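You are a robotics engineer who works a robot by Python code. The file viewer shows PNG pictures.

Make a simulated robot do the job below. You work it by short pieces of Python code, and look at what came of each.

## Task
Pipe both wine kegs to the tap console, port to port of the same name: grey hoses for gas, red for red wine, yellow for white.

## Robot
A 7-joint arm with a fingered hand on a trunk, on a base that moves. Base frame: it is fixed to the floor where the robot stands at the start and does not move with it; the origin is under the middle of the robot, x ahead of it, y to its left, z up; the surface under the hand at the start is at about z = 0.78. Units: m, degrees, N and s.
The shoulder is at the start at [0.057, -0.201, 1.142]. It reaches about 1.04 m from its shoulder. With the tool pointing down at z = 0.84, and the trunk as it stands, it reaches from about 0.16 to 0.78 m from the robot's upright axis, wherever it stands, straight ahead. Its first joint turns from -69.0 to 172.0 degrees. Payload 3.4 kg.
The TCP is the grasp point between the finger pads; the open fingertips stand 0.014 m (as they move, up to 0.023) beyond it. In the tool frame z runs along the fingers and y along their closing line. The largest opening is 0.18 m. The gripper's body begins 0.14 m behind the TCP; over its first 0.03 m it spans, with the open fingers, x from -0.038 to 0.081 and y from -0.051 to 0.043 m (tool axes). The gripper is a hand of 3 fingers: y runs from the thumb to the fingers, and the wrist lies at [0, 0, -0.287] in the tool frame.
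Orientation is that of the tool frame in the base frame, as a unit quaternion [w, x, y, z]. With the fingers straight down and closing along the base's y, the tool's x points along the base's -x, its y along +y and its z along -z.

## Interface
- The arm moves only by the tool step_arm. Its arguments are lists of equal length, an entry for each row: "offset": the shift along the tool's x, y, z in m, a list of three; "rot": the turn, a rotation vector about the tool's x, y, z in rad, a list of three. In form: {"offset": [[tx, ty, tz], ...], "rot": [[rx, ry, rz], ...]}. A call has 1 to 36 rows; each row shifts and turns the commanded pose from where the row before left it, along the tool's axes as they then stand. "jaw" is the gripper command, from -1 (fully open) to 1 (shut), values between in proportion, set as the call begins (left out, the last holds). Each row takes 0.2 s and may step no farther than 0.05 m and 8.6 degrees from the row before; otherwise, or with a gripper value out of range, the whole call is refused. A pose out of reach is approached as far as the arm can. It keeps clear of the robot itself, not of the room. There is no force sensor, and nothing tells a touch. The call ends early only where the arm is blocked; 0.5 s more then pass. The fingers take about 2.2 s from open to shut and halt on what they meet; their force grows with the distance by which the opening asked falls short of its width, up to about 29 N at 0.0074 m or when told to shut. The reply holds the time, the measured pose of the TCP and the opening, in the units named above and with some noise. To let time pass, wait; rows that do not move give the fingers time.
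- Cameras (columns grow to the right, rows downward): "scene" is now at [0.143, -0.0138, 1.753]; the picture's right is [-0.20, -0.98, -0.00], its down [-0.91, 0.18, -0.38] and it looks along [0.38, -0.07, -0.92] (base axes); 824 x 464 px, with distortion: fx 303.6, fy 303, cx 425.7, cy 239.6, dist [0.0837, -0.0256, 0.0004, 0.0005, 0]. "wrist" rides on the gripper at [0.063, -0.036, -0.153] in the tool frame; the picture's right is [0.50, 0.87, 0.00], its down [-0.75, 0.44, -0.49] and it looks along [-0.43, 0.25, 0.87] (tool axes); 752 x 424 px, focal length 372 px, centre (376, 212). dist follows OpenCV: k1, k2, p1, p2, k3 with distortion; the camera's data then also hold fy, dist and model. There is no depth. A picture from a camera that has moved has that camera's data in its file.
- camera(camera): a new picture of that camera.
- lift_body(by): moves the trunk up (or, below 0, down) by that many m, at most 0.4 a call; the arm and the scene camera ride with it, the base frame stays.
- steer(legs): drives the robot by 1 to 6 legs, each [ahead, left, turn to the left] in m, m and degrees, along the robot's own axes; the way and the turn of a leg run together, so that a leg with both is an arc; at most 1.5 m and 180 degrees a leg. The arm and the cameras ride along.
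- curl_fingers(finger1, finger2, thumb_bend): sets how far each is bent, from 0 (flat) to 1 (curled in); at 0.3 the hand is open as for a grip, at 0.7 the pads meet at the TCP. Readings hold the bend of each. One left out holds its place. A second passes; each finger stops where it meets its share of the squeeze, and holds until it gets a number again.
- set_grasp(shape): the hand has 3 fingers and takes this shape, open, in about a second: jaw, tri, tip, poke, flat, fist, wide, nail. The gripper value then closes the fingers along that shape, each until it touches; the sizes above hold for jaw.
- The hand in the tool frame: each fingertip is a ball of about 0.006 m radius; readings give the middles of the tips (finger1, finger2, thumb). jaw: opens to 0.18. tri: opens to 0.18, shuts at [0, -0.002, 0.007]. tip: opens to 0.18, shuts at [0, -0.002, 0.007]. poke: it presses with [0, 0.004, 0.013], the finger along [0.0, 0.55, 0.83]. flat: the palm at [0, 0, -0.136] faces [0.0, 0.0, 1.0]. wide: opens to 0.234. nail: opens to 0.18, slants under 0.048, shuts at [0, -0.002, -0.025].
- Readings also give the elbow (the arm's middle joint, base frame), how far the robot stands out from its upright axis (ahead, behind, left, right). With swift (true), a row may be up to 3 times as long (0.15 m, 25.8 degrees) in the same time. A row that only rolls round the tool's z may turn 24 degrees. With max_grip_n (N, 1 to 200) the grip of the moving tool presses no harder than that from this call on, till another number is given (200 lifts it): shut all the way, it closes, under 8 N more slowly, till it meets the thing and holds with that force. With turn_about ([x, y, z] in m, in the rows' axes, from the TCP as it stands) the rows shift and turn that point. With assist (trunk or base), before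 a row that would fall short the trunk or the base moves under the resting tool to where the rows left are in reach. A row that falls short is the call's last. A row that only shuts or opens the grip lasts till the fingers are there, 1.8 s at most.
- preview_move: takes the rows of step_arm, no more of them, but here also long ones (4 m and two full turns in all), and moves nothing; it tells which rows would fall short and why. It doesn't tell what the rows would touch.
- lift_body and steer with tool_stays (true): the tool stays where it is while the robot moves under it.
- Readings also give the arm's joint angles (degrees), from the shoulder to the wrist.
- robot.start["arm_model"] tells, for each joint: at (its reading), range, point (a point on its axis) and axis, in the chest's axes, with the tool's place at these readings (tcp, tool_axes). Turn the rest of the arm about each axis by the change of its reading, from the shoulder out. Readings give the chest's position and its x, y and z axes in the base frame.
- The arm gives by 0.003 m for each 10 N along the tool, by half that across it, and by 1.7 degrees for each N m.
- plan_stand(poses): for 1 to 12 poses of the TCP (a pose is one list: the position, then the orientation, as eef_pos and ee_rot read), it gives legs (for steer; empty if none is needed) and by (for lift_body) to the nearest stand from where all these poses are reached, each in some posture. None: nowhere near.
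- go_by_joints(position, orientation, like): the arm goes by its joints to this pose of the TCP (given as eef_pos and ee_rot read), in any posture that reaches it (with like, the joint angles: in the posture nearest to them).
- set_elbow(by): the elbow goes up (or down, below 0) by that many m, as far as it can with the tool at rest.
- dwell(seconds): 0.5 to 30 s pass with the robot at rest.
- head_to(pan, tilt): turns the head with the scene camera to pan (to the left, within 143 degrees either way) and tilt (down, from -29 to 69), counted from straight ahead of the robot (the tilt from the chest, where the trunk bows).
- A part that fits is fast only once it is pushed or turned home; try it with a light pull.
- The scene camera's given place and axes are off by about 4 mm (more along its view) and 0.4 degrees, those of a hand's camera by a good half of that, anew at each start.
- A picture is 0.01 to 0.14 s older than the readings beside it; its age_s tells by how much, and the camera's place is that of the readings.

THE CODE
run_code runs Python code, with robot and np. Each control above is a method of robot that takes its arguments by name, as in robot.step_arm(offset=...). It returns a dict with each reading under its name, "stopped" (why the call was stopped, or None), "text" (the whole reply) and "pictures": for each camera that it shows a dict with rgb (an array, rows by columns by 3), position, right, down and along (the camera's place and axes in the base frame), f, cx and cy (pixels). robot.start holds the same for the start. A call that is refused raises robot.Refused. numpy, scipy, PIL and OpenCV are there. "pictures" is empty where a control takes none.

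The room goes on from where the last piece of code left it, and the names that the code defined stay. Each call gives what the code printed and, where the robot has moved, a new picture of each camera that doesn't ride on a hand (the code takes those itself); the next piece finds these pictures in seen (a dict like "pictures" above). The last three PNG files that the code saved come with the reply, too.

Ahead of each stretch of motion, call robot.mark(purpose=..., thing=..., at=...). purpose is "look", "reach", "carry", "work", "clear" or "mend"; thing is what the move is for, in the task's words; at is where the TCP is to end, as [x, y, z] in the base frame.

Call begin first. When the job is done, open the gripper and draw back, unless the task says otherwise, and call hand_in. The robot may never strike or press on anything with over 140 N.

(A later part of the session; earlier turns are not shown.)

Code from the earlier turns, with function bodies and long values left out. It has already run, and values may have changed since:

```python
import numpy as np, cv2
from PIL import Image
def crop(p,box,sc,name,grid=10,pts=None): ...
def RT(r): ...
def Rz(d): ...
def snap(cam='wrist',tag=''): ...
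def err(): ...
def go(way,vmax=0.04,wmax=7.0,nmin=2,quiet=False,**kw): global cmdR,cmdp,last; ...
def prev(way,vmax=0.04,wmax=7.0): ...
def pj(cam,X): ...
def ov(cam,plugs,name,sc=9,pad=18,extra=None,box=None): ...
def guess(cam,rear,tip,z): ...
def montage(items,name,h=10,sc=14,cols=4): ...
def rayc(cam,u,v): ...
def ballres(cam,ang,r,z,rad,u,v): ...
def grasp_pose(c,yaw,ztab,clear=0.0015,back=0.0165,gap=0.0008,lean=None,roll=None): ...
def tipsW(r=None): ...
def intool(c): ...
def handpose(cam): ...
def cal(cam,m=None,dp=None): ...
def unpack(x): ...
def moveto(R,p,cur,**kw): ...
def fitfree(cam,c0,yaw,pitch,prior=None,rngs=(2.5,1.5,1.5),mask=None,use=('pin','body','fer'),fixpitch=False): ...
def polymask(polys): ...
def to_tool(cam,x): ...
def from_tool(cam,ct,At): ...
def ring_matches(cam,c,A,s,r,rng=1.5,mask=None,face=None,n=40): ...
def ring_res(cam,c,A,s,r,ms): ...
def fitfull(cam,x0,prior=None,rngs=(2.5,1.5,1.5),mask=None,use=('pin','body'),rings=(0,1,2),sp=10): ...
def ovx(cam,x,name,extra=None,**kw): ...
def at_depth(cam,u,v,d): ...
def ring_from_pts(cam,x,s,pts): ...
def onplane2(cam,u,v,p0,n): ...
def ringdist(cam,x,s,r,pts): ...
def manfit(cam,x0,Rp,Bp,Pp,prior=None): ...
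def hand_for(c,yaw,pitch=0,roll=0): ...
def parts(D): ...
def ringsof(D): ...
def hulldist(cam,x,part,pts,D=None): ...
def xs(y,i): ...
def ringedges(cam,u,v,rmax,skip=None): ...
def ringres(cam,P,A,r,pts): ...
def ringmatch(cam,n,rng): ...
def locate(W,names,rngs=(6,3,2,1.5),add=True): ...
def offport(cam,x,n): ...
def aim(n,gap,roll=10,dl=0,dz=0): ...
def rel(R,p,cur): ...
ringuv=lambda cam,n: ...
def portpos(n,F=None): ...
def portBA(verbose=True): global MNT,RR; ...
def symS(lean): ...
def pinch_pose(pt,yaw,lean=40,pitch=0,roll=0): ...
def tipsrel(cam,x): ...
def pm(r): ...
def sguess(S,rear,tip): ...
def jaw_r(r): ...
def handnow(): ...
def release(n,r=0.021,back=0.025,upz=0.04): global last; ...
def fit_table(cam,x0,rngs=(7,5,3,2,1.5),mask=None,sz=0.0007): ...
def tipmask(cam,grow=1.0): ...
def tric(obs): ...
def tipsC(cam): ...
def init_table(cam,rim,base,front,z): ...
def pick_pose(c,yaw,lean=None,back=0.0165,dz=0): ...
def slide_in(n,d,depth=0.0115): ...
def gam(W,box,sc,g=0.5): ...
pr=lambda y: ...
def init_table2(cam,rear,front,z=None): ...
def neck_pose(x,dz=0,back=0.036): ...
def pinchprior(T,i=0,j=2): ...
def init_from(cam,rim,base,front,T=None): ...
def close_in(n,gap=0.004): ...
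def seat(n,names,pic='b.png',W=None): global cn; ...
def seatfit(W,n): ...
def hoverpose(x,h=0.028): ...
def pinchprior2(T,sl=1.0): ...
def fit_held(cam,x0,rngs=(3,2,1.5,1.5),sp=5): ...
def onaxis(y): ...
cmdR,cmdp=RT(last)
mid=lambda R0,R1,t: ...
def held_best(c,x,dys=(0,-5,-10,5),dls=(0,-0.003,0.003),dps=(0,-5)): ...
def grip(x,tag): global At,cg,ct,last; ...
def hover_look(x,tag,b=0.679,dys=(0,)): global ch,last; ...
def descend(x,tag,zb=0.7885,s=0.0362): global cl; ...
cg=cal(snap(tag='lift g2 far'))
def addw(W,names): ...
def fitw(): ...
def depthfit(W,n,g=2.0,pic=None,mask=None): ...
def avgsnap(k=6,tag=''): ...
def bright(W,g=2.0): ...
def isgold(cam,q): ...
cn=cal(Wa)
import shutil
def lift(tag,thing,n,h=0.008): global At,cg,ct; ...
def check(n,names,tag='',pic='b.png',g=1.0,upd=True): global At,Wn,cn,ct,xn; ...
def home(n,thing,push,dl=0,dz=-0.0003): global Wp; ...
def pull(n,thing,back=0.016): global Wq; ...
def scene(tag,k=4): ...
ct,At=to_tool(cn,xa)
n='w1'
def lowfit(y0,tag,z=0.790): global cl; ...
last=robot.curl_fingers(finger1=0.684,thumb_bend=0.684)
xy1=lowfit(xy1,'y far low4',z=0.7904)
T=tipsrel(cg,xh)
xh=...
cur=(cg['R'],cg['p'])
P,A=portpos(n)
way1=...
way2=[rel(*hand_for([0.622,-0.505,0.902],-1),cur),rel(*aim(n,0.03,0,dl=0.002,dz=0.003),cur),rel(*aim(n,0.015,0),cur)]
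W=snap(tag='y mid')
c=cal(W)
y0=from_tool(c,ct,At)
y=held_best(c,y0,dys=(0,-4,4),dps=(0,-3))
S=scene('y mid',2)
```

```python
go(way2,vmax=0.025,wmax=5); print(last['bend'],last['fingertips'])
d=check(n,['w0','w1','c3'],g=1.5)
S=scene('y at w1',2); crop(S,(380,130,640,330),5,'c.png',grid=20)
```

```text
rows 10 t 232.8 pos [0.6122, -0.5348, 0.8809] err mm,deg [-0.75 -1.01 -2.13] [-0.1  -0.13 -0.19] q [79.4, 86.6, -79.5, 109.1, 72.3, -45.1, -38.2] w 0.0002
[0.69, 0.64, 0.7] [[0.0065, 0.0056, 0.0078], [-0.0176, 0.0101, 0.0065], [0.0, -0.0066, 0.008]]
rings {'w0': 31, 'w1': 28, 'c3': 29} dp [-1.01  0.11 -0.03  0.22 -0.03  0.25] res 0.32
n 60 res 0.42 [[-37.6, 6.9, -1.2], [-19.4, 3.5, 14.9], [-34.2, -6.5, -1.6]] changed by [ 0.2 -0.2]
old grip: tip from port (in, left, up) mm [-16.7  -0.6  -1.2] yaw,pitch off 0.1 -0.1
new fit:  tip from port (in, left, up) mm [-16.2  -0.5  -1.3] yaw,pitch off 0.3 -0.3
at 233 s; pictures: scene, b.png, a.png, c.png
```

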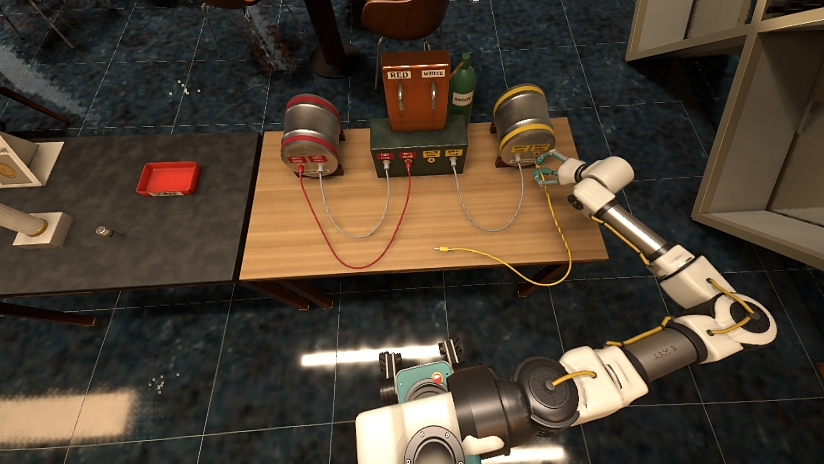

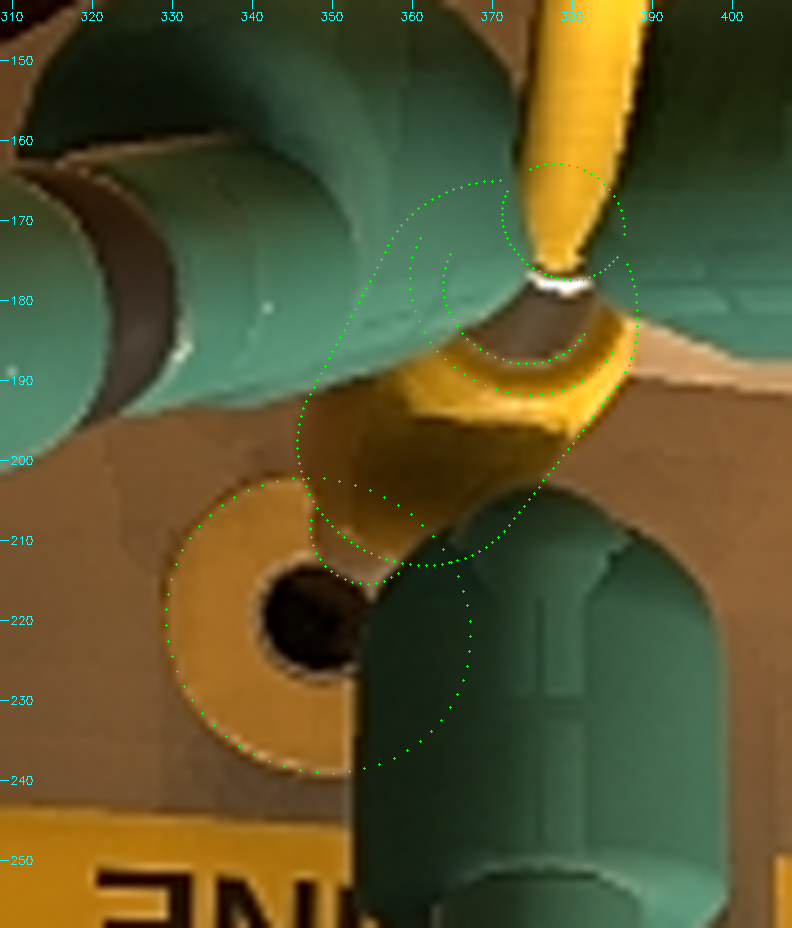

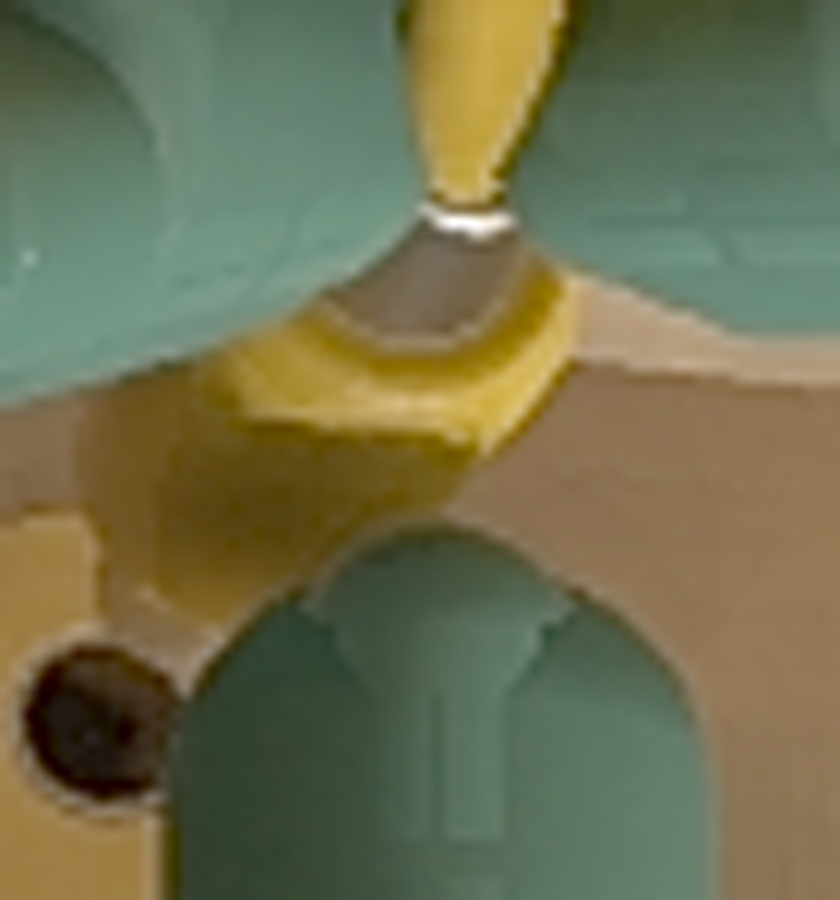

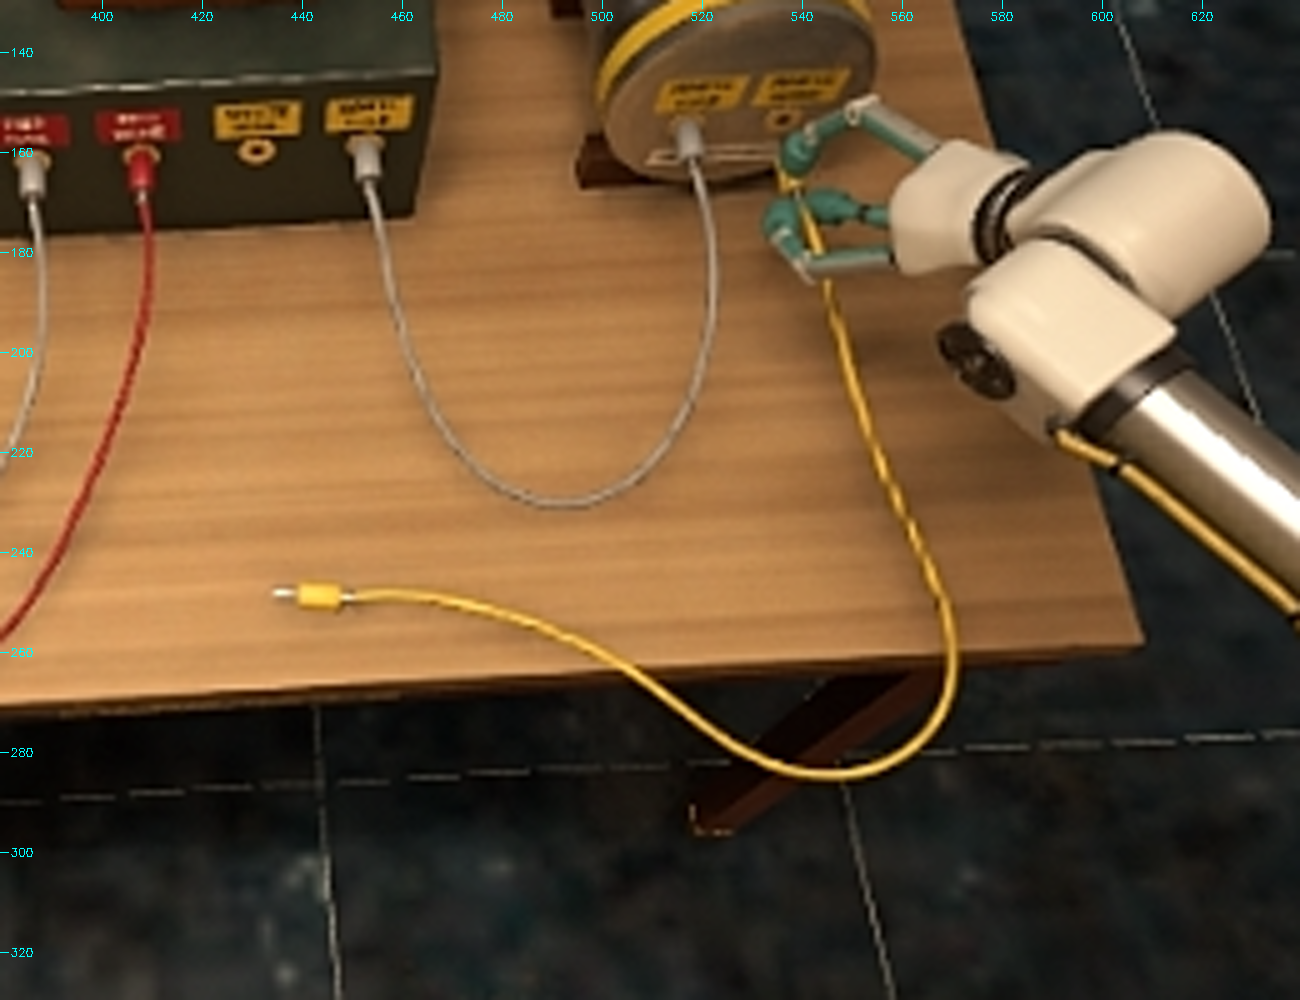

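```python
go([(cmdR,cmdp+A@[0.0128,0.0003,0.0009])],vmax=0.005)
d=check(n,['w0','w1','c3'],g=1.5,upd=False)
```

```text
rows 4 t 234.1 pos [0.6251, -0.5365, 0.8827] err mm,deg [-0.56 -1.11 -1.23] [-0.1  -0.13 -0.19] q [79.6, 84.8, -78.9, 106.9, 72.9, -45.8, -39.1] w 0.0002
rings {'w0': 32, 'w1': 18, 'c3': 25} dp [-0.9   0.8  -0.57 -0.26  0.06  0.5 ] res 0.32
n 61 res 0.36 [[-38.2, 6.7, -1.0], [-19.9, 3.4, 15.1], [-34.6, -6.7, -1.4]] changed by [-0.5  0.1]
old grip: tip from port (in, left, up) mm [-3.7 -0.  -0. ] yaw,pitch off 0.3 -0.3
new fit:  tip from port (in, left, up) mm [-3.2 -0.3 -0.1] yaw,pitch off -0.2 -0.3
at 234 s; pictures: scene, b.png, a.png
```

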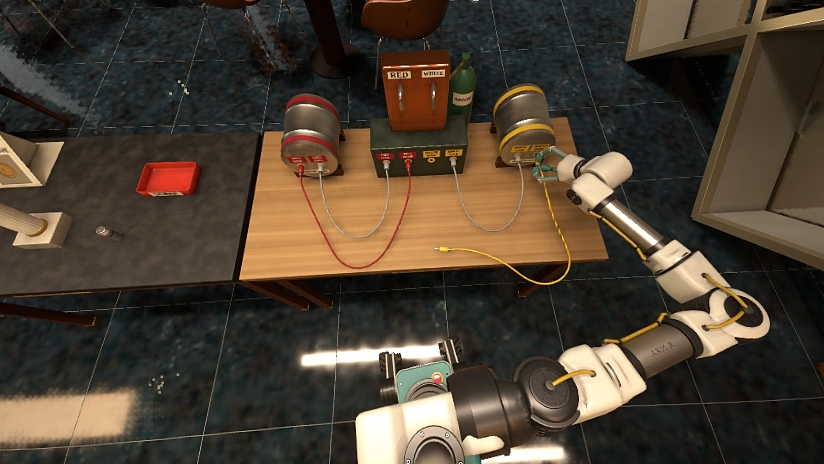

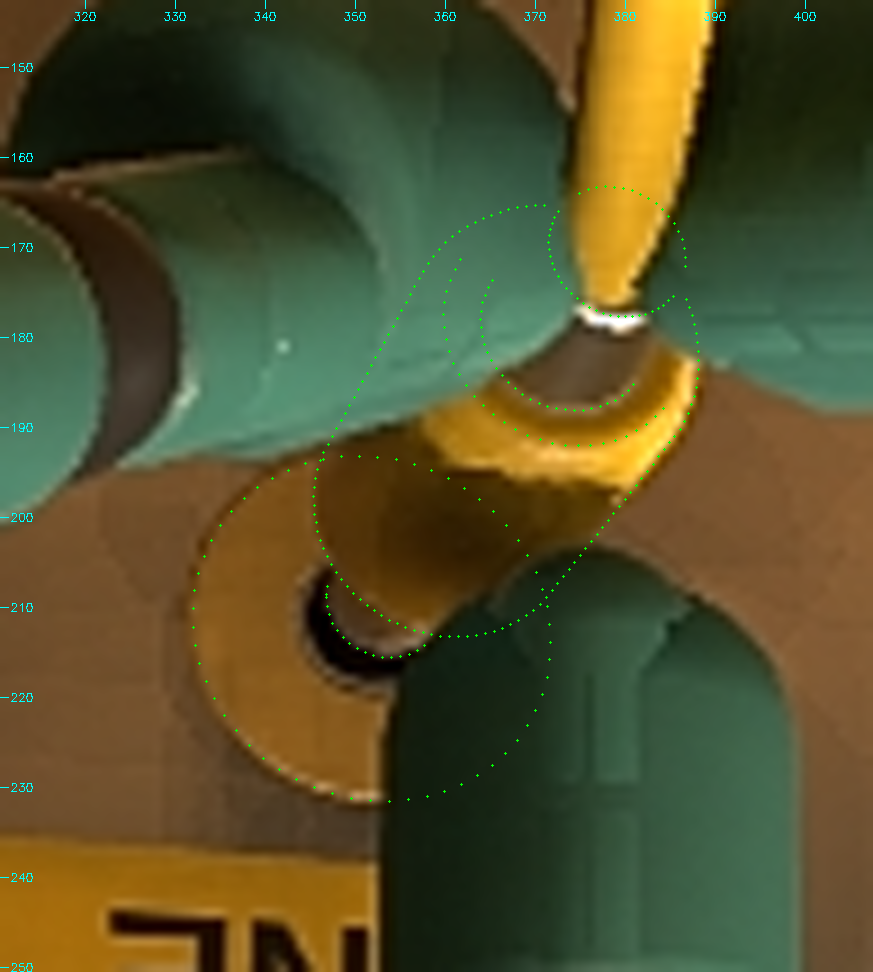

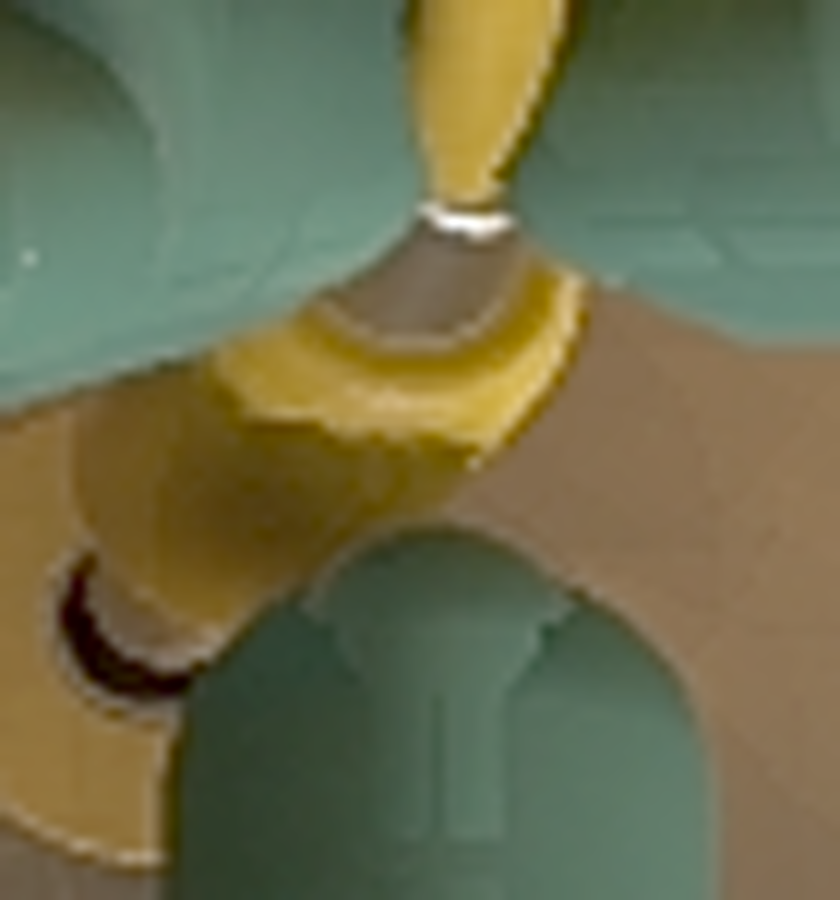

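```python
d=np.array([-0.0034,-0.0001,-0.0002])
slide_in(n,d,depth=0.0135); print(last['bend'],last['fingertips'],err()[0]@A)
d=check(n,['w0','w1','c3'],g=1.5,upd=False); print((cn['p']-P)@A*1000)
```

```text
rows 7 t 236.1 pos [0.6382, -0.5388, 0.8824] err mm,deg [-4.19 -1.01 -1.76] [-0.07  0.12 -0.14] q [79.9, 82.5, -78.4, 103.9, 73.7, -46.7, -40.6] w 0.0009
[0.69, 0.64, 0.69] [[0.0077, 0.0055, 0.007], [-0.0176, 0.0101, 0.0065], [-0.0001, -0.0083, 0.007]] [-3.989  -1.6221 -1.7637]
rings {'w0': 32, 'w1': 17, 'c3': 29} dp [-0.78  0.86 -0.7  -0.71  0.13  0.86] res 0.43
n 57 res 0.47 [[-37.9, 8.0, -0.9], [-17.7, 4.6, 14.8], [-33.7, -7.3, -1.0]] changed by [-0.3  1.6]
old grip: tip from port (in, left, up) mm [9.8 0.4 0. ] yaw,pitch off 0.3 -0.5
new fit:  tip from port (in, left, up) mm [ 8.5 -0.9  1.2] yaw,pitch off 0.1 1.1
[-46.4326  -1.6437   7.1322]
at 236 s; pictures: scene, b.png, a.png
```

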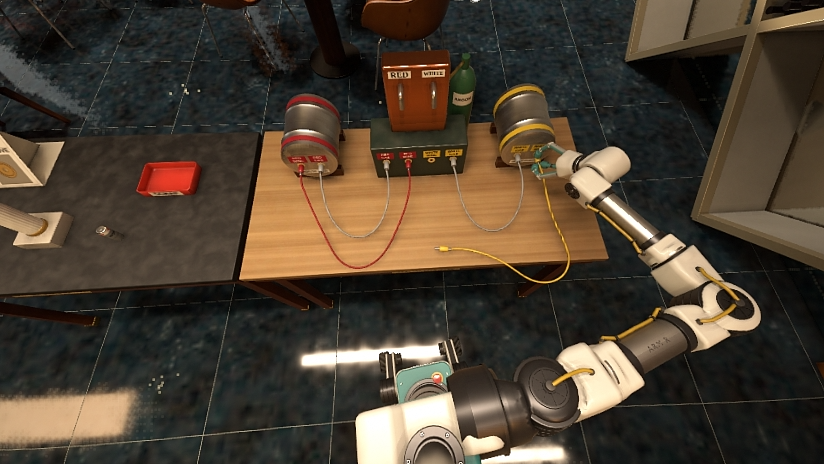

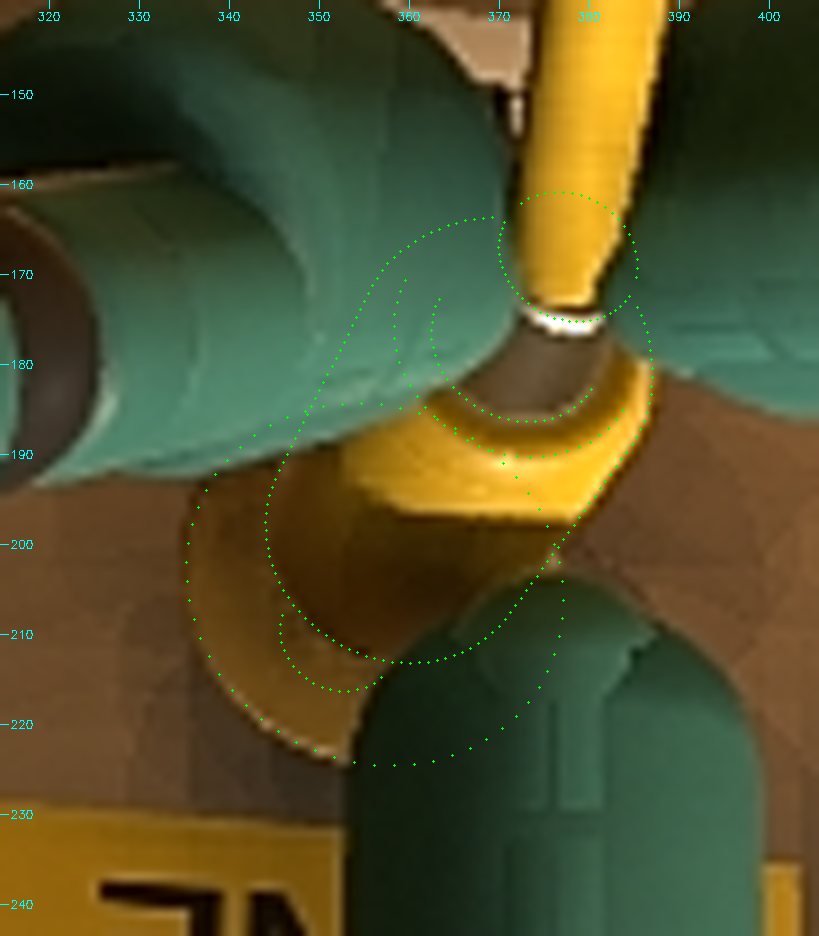

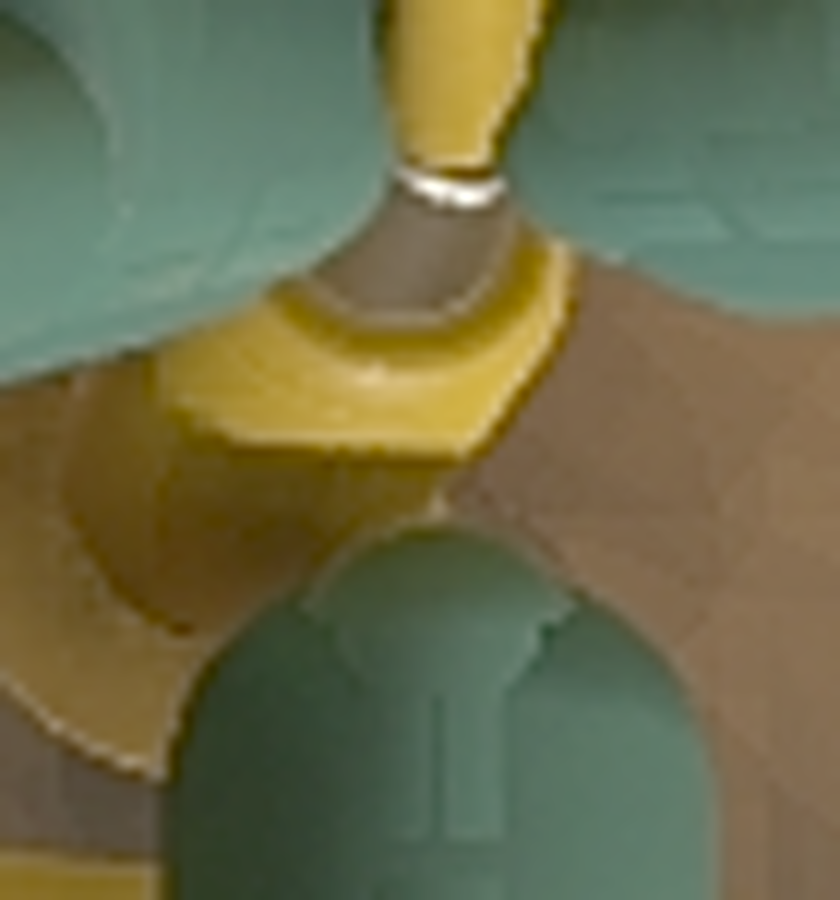

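```python
home(n,'yellow hose plug in the white keg WHITE WINE port',0.011,dz=0.0)
Image.fromarray(gam(Wp,(335,145,405,228),11,0.55)).save('a.png')
```

```text
rows 6 t 237.7 pos [0.647, -0.541, 0.8822] err mm,deg [-6.26 -1.58 -1.96] [-0.1   0.37 -0.26] q [80.1, 81.0, -78.0, 101.9, 74.3, -47.4, -41.5] w 0.0008
TCP [-36.2  -3.5   6.8] lag [-6.  -2.5 -2. ] [0.68, 0.64, 0.7] [[0.0069, 0.0065, 0.0101], [-0.0176, 0.0101, 0.0065], [0.0005, -0.0074, 0.0081]]
no ring seen
w1 home w1 [(np.float64(14.4), np.float64(1.9), np.float64(1.8), 55, np.float64(0.42)), (np.float64(14.4), np.float64(1.9), np.float64(1.8), 56, np.float64(0.45)), (np.float64(19.8), np.float64(0.8), np.float64(3.5), 45, np.float64(0.69))]
at 238 s; pictures: scene, b.png, a.png
```

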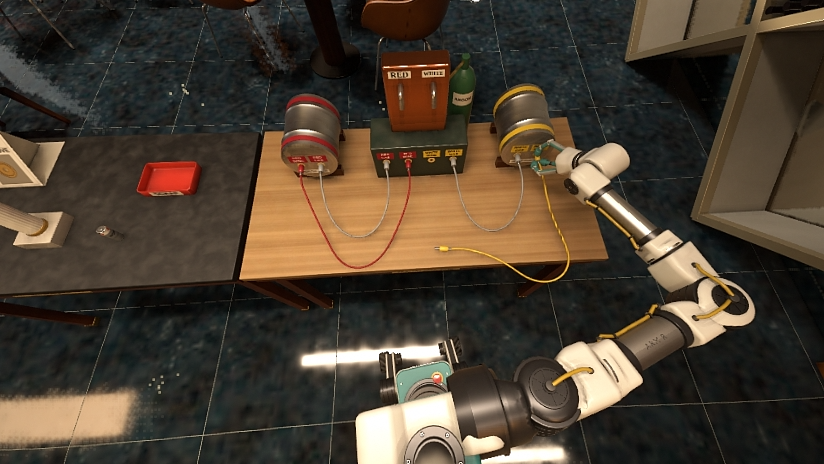

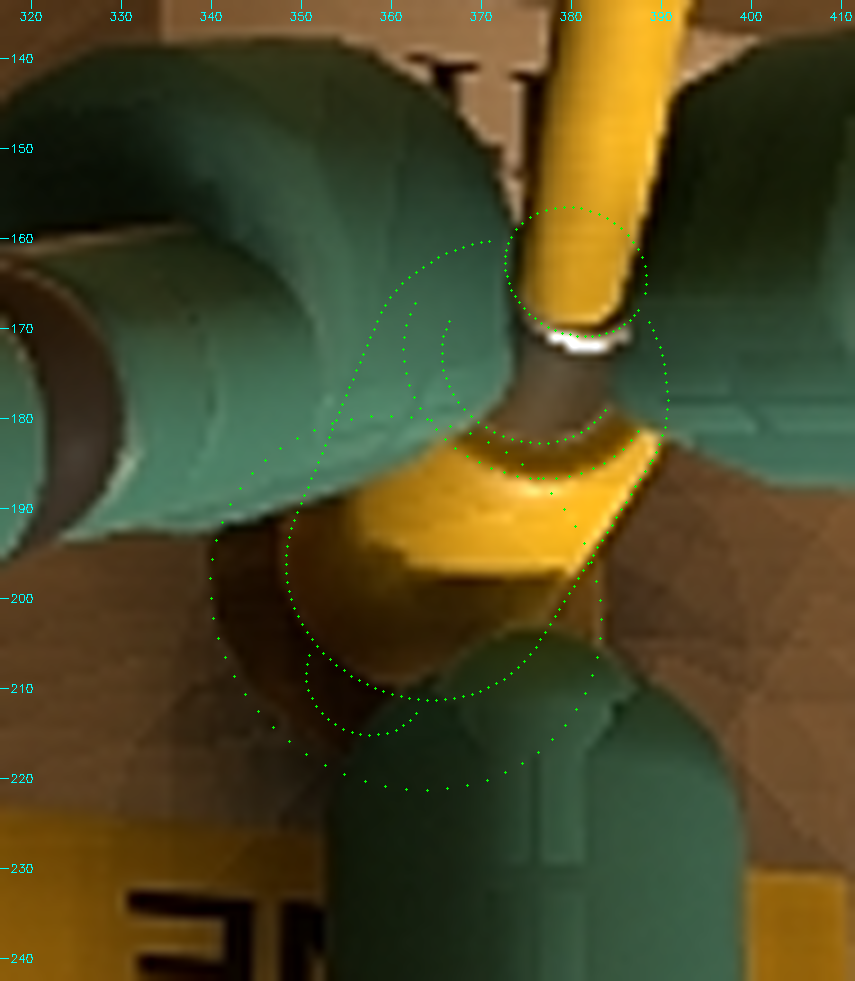

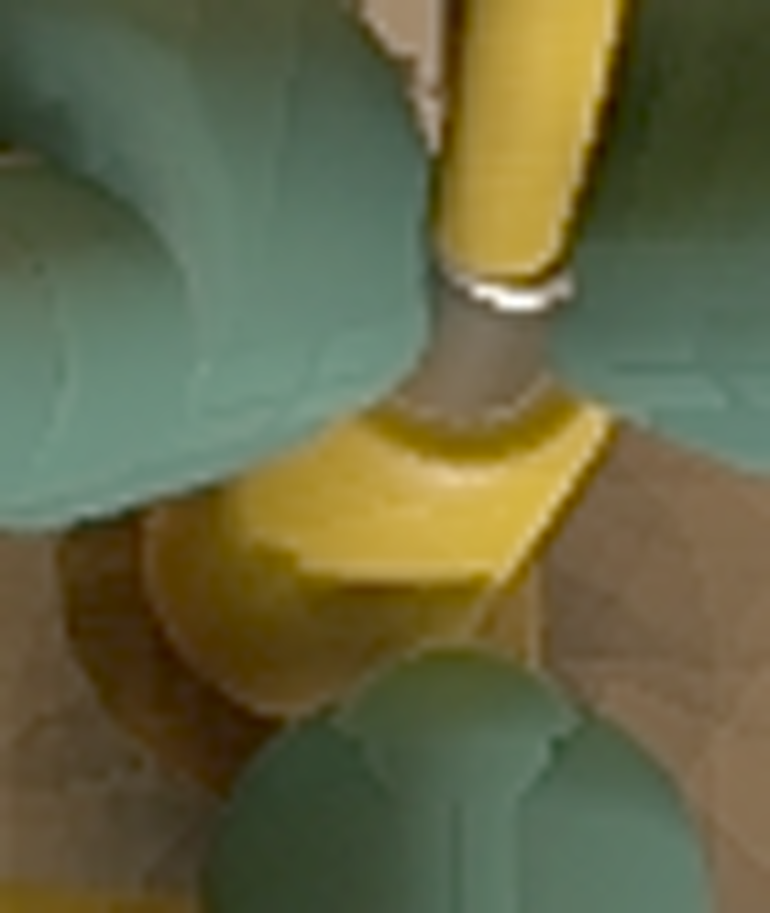

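```python
home(n,'yellow hose plug in the white keg WHITE WINE port',0.0045,dl=0.0012,dz=0.001)
Image.fromarray(gam(Wp,(335,145,405,228),11,0.5)).save('a.png')
```

```text
rows 3 t 238.5 pos [0.6487, -0.5412, 0.883] err mm,deg [-9.19 -2.3  -2.16] [-0.04  0.48 -0.35] q [80.2, 80.5, -77.8, 101.4, 74.4, -47.9, -41.5] w 0.0007
TCP [-34.5  -3.4   7.6] lag [-8.7 -3.6 -2.2] [0.68, 0.64, 0.7] [[0.0069, 0.0065, 0.0101], [-0.0176, 0.0101, 0.0065], [0.0005, -0.0074, 0.0081]]
no ring seen
w1 home w1 [(np.float64(17.5), np.float64(1.0), np.float64(1.2), 54, np.float64(0.42)), (np.float64(17.5), np.float64(1.1), np.float64(1.1), 54, np.float64(0.45)), (np.float64(10.5), np.float64(2.5), np.float64(-1.2), 33, np.float64(0.4))]
at 239 s; pictures: scene, b.png, a.png
```

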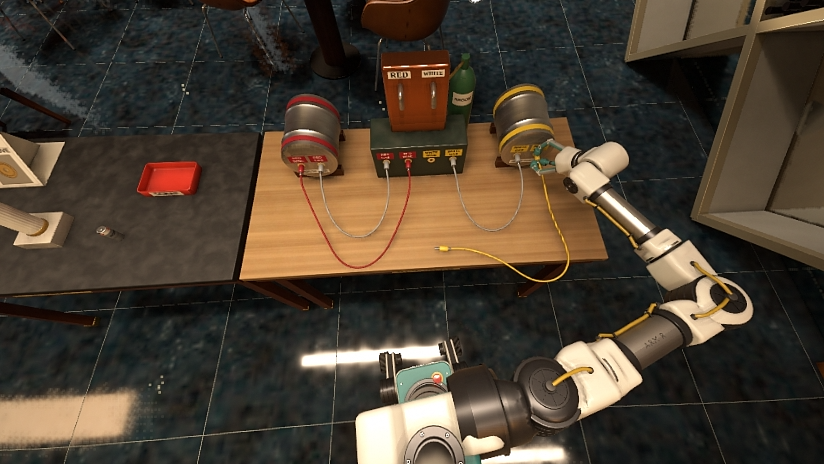

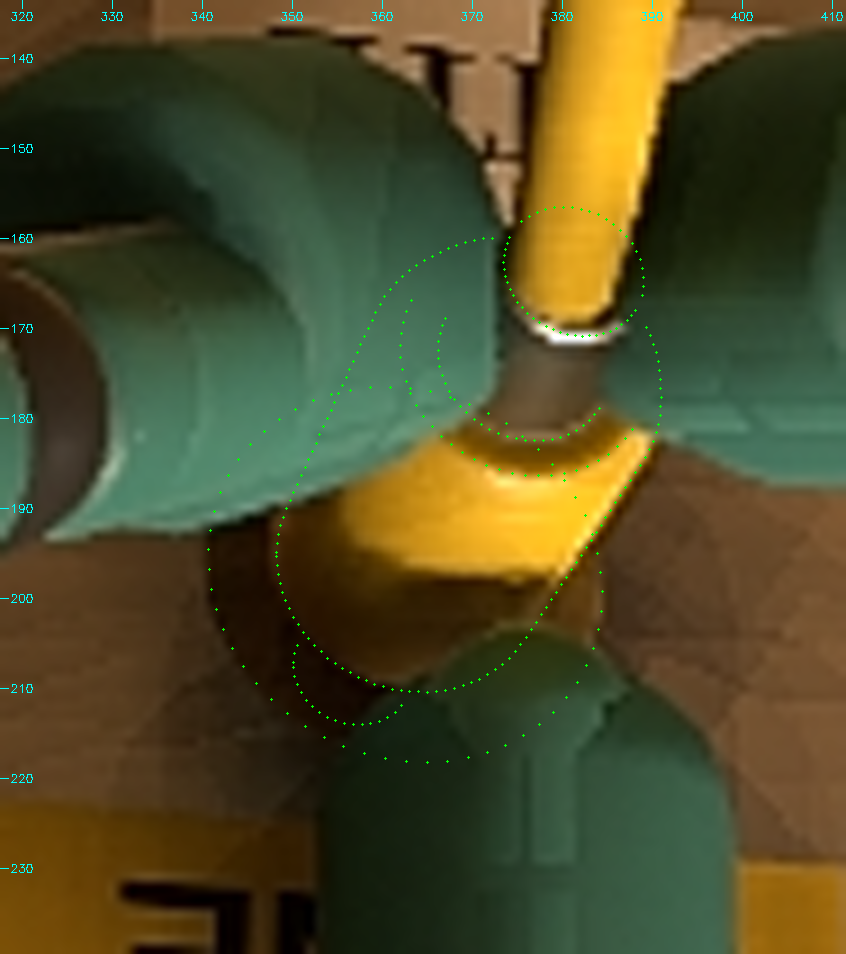

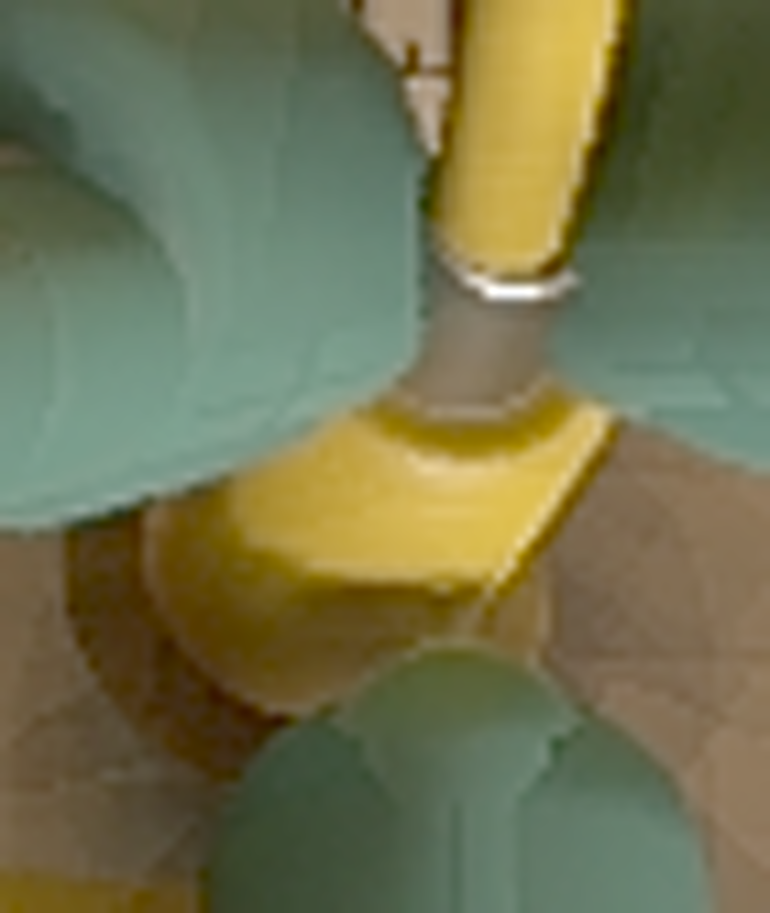

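```python
P,A=portpos(n)
robot.mark(purpose='work',thing='yellow hose plug in the white keg WHITE WINE port: light pull to check that it holds',at=(cmdp+A@[-0.016,0,0]).tolist())
go([(cmdR,cmdp+A@[-0.019,-0.001,-0.0008])],vmax=0.005); print('TCP',((RT(last)[1]-P)@A*1000).round(1),'lag',(err()[0]@A).round(1),last['bend'],last['fingertips'])
Wq=avgsnap(4,n+' pull'); locate(Wq,['w0','w1','c3'],add=False); depthfit(Wq,n,1.8,mask=tipmask(cal(Wq)),pic='b.png')
Image.fromarray(np.hstack([gam(w,(330,145,400,228),9,0.5) for w in (Wp,Wq)])).save('a.png')
```

```text
rows 6 t 240.1 pos [0.644, -0.5386, 0.8834] err mm,deg [ 5.05 -1.53 -0.96] [-0.12 -0.53 -0.  ] q [79.3, 82.4, -77.7, 104.1, 72.7, -46.1, -39.9] w 0.0005
TCP [-39.5  -1.5   8. ] lag [ 5.2 -0.8 -1. ] [0.69, 0.64, 0.7] [[0.0068, 0.0056, 0.0072], [-0.0176, 0.0101, 0.0065], [-0.0002, -0.0072, 0.0077]]
rings {'w0': 30, 'c3': 31} dp [-0.44  0.38  0.21  0.6  -0.11  0.08] res 0.35
rings {'w1': 12} dp [-0.04  0.85  0.12  0.01 -0.    0.03] res 0.28
w1 pull w1 [(np.float64(15.8), np.float64(-2.0), np.float64(-0.8), 54, np.float64(0.3)), (np.float64(15.7), np.float64(-1.9), np.float64(-0.9), 53, np.float64(0.3)), (np.float64(15.7), np.float64(-1.9), np.float64(-0.9), 53, np.float64(0.32))]
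at 240 s; pictures: scene, b.png, a.png
```

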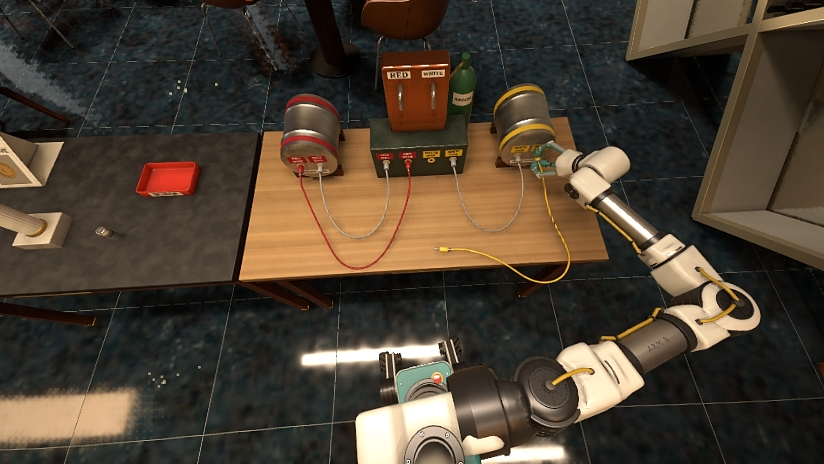

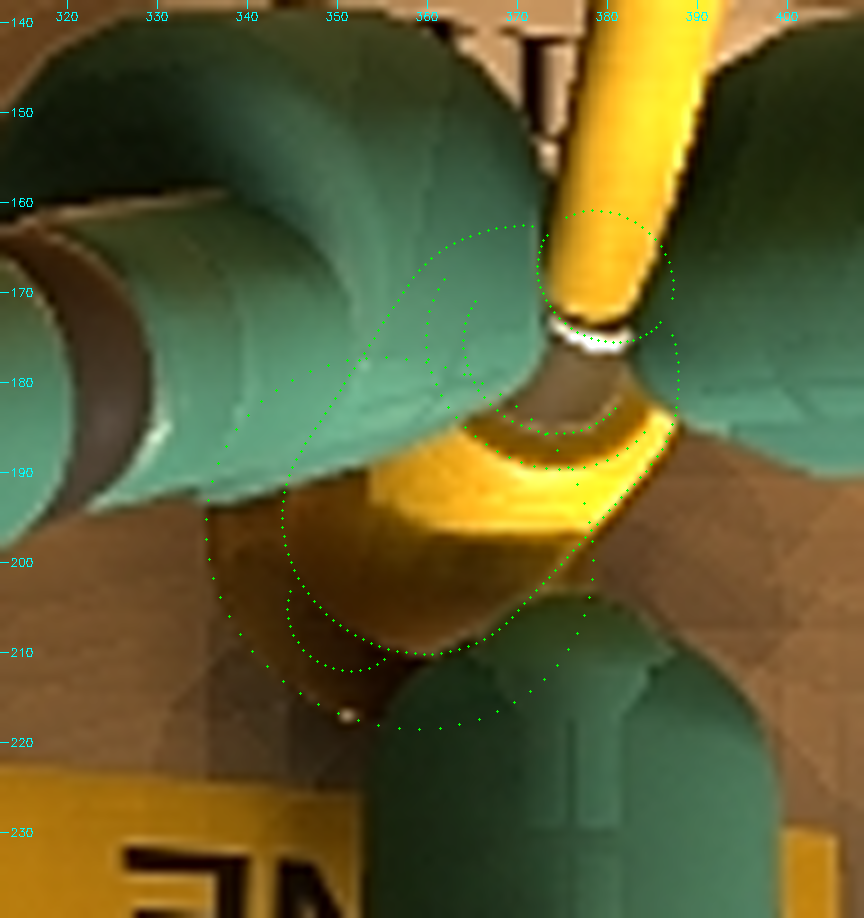

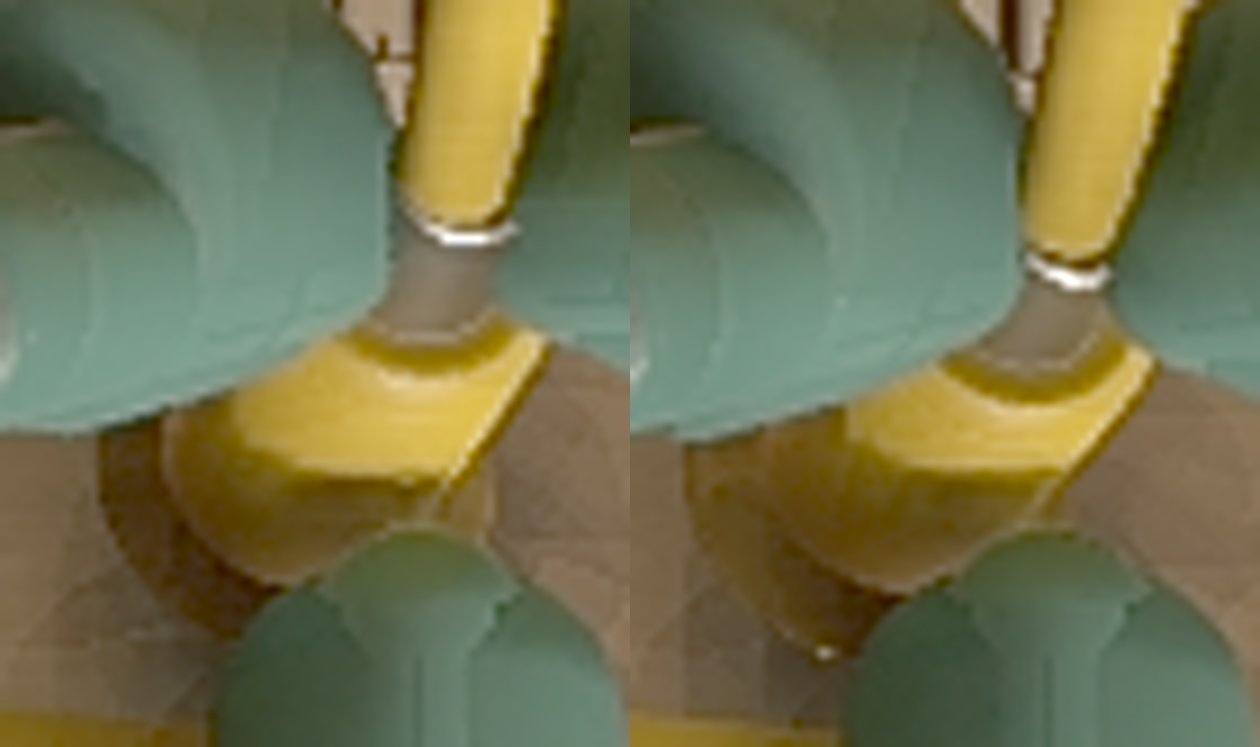

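```python
release(n,r=0.0205,back=0.026,upz=0.048)
W=avgsnap(4,'w1 released'); locate(W,['w0','w1','c3'],add=False); depthfit(W,n,1.5,pic='b.png'); Wrel=W
c=cal(W); u,v=pj(c,portpos('w1')[0])[0].astype(int); Image.fromarray(gam(W,(u-35,v-60,u+160,v+35),7,0.6)).save('a.png')
S=scene('after w1'); crop(S,(428,233,478,263),24,'c.png',grid=5)
```

```text
None 241.7 (array([-0.2427, -0.5915, -1.3637]), array([-0.0352, -0.1611, -0.0469])) [[0.0179, 0.0106, 0.0071], [-0.0176, 0.0101, 0.0065], [-0.0011, -0.0212, 0.0082]]
rings {'w1': 12, 'c3': 21} dp [-0.26  0.9  -1.06 -0.72  0.18  0.33] res 0.28
rings {'w1': 14} dp [-0.42  0.8  -0.77  0.05  0.07  0.06] res 0.29
w1 released w1 [(np.float64(15.3), np.float64(-0.8), np.float64(0.8), 110, np.float64(0.51)), (np.float64(15.6), np.float64(-0.9), np.float64(1.1), 108, np.float64(0.53)), (np.float64(15.5), np.float64(-0.9), np.float64(1.0), 107, np.float64(0.53))]
at 242 s; pictures: scene, b.png, a.png, c.png
```

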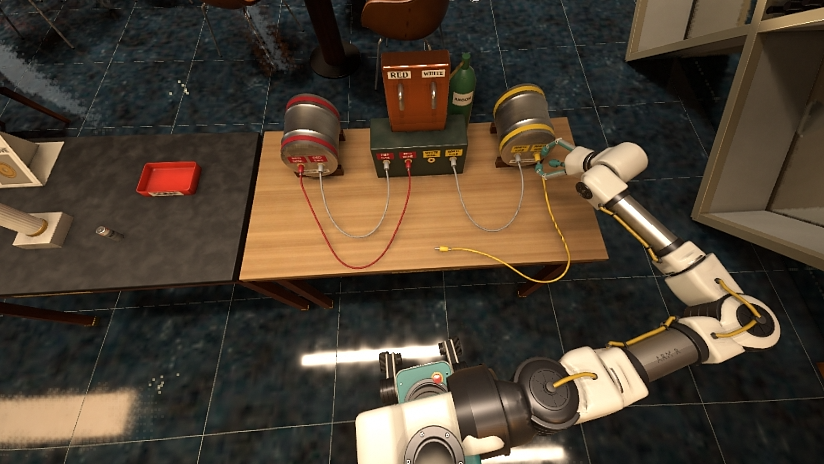

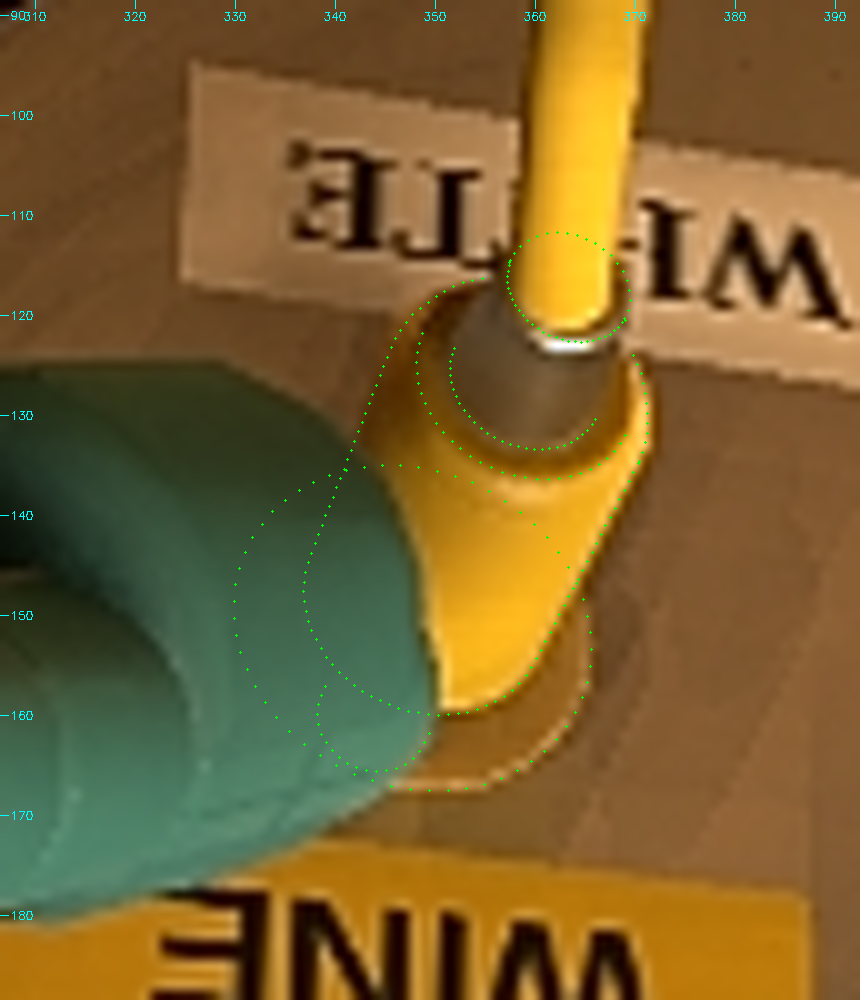

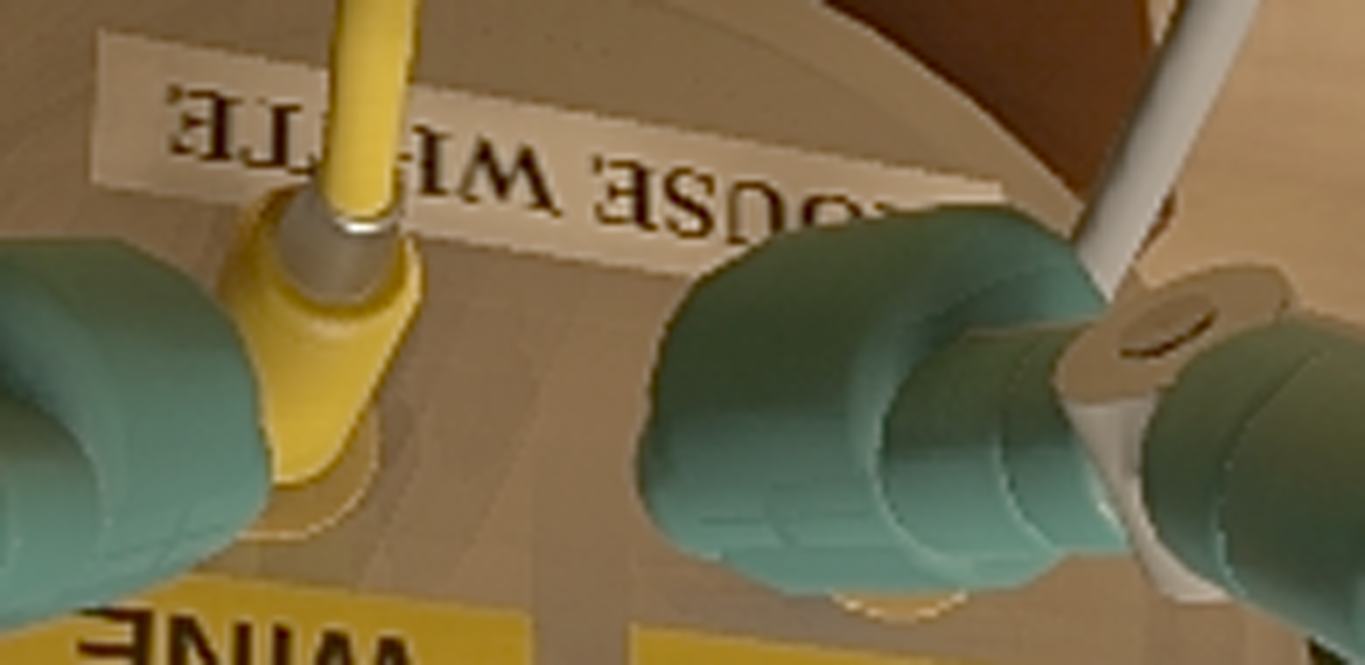

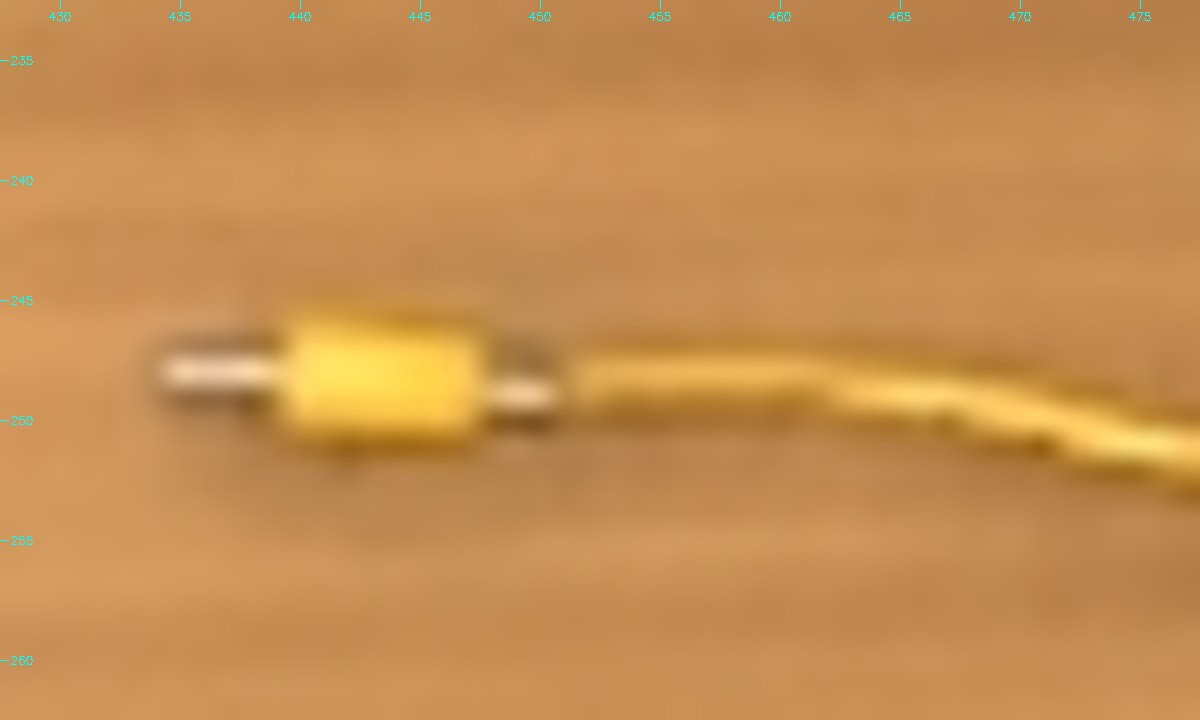

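```python
cw=cal(Wrel); Rg=A@symS(40).T
robot.mark(purpose='reach',thing='yellow hose plug in the white keg WHITE WINE port, to press it home again',at=(P+A@np.array([-0.0395,0,0.0092])).tolist())
go([rel(Rg,P+A@np.array([-0.060,0.0,0.046]),(cw['R'],cw['p']))],vmax=0.01,wmax=5)
W=avgsnap(6,'w1 square'); locate(W,['w0','w1','c3'],add=False); Wsq=W
for g in(1.2,1.5,1.9): depthfit(W,n,g,pic='b.png')
depthfit(W,'w0',1.5)
c=cal(W); u,v=pj(c,portpos('w1')[0])[0].astype(int); Image.fromarray(gam(W,(u-35,v-60,u+160,v+35),7,0.6)).save('a.png')
```

```text
rows 6 t 243.4 pos [0.6241, -0.5348, 0.923] err mm,deg [-0.46 -0.6  -0.76] [-0.19 -0.02 -0.09] q [79.7, 83.0, -75.0, 112.5, 59.2, -58.4, -14.1] w 0.0285
rings {'w1': 40} dp [-0.53  0.64 -0.78  0.03  0.05  0.02] res 0.37
rings {'w1': 41} dp [-0.48  0.63 -0.79  0.03  0.05  0.02] res 0.37
w1 square w1 [(np.float64(14.7), np.float64(-1.0), np.float64(0.2), 130, np.float64(0.47)), (np.float64(14.4), np.float64(-0.7), np.float64(0.4), 123, np.float64(0.48)), (np.float64(14.7), np.float64(-0.9), np.float64(0.2), 130, np.float64(0.51))]
rings {'w1': 39} dp [-0.57  0.67 -0.77  0.04  0.07  0.03] res 0.35
w1 square w1 [(np.float64(14.5), np.float64(-1.0), np.float64(0.2), 129, np.float64(0.47)), (np.float64(14.6), np.float64(-1.0), np.float64(0.2), 130, np.float64(0.5)), (np.float64(14.5), np.float64(-1.1), np.float64(-0.1), 125, np.float64(0.48))]
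rings {'w1': 35} dp [-0.39  0.66 -0.84  0.04  0.06  0.04] res 0.3
w1 square w1 [(np.float64(14.3), np.float64(-0.8), np.float64(0.2), 126, np.float64(0.43)), (np.float64(14.5), np.float64(-0.9), np.float64(0.1), 132, np.float64(0.5)), (np.float64(14.5), np.float64(-0.9), np.float64(0.0), 132, np.float64(0.54))]
no ring seen
w1 square w0 [(np.float64(16.7), np.float64(-0.1), np.float64(-0.9), 82, np.float64(0.63)), (np.float64(16.8), np.float64(0.1), np.float64(-0.9), 87, np.float64(0.65)), (np.float64(13.9), np.float64(0.7), np.float64(-0.3), 83, np.float64(0.77))]
at 243 s; pictures: scene, b.png, a.png
```

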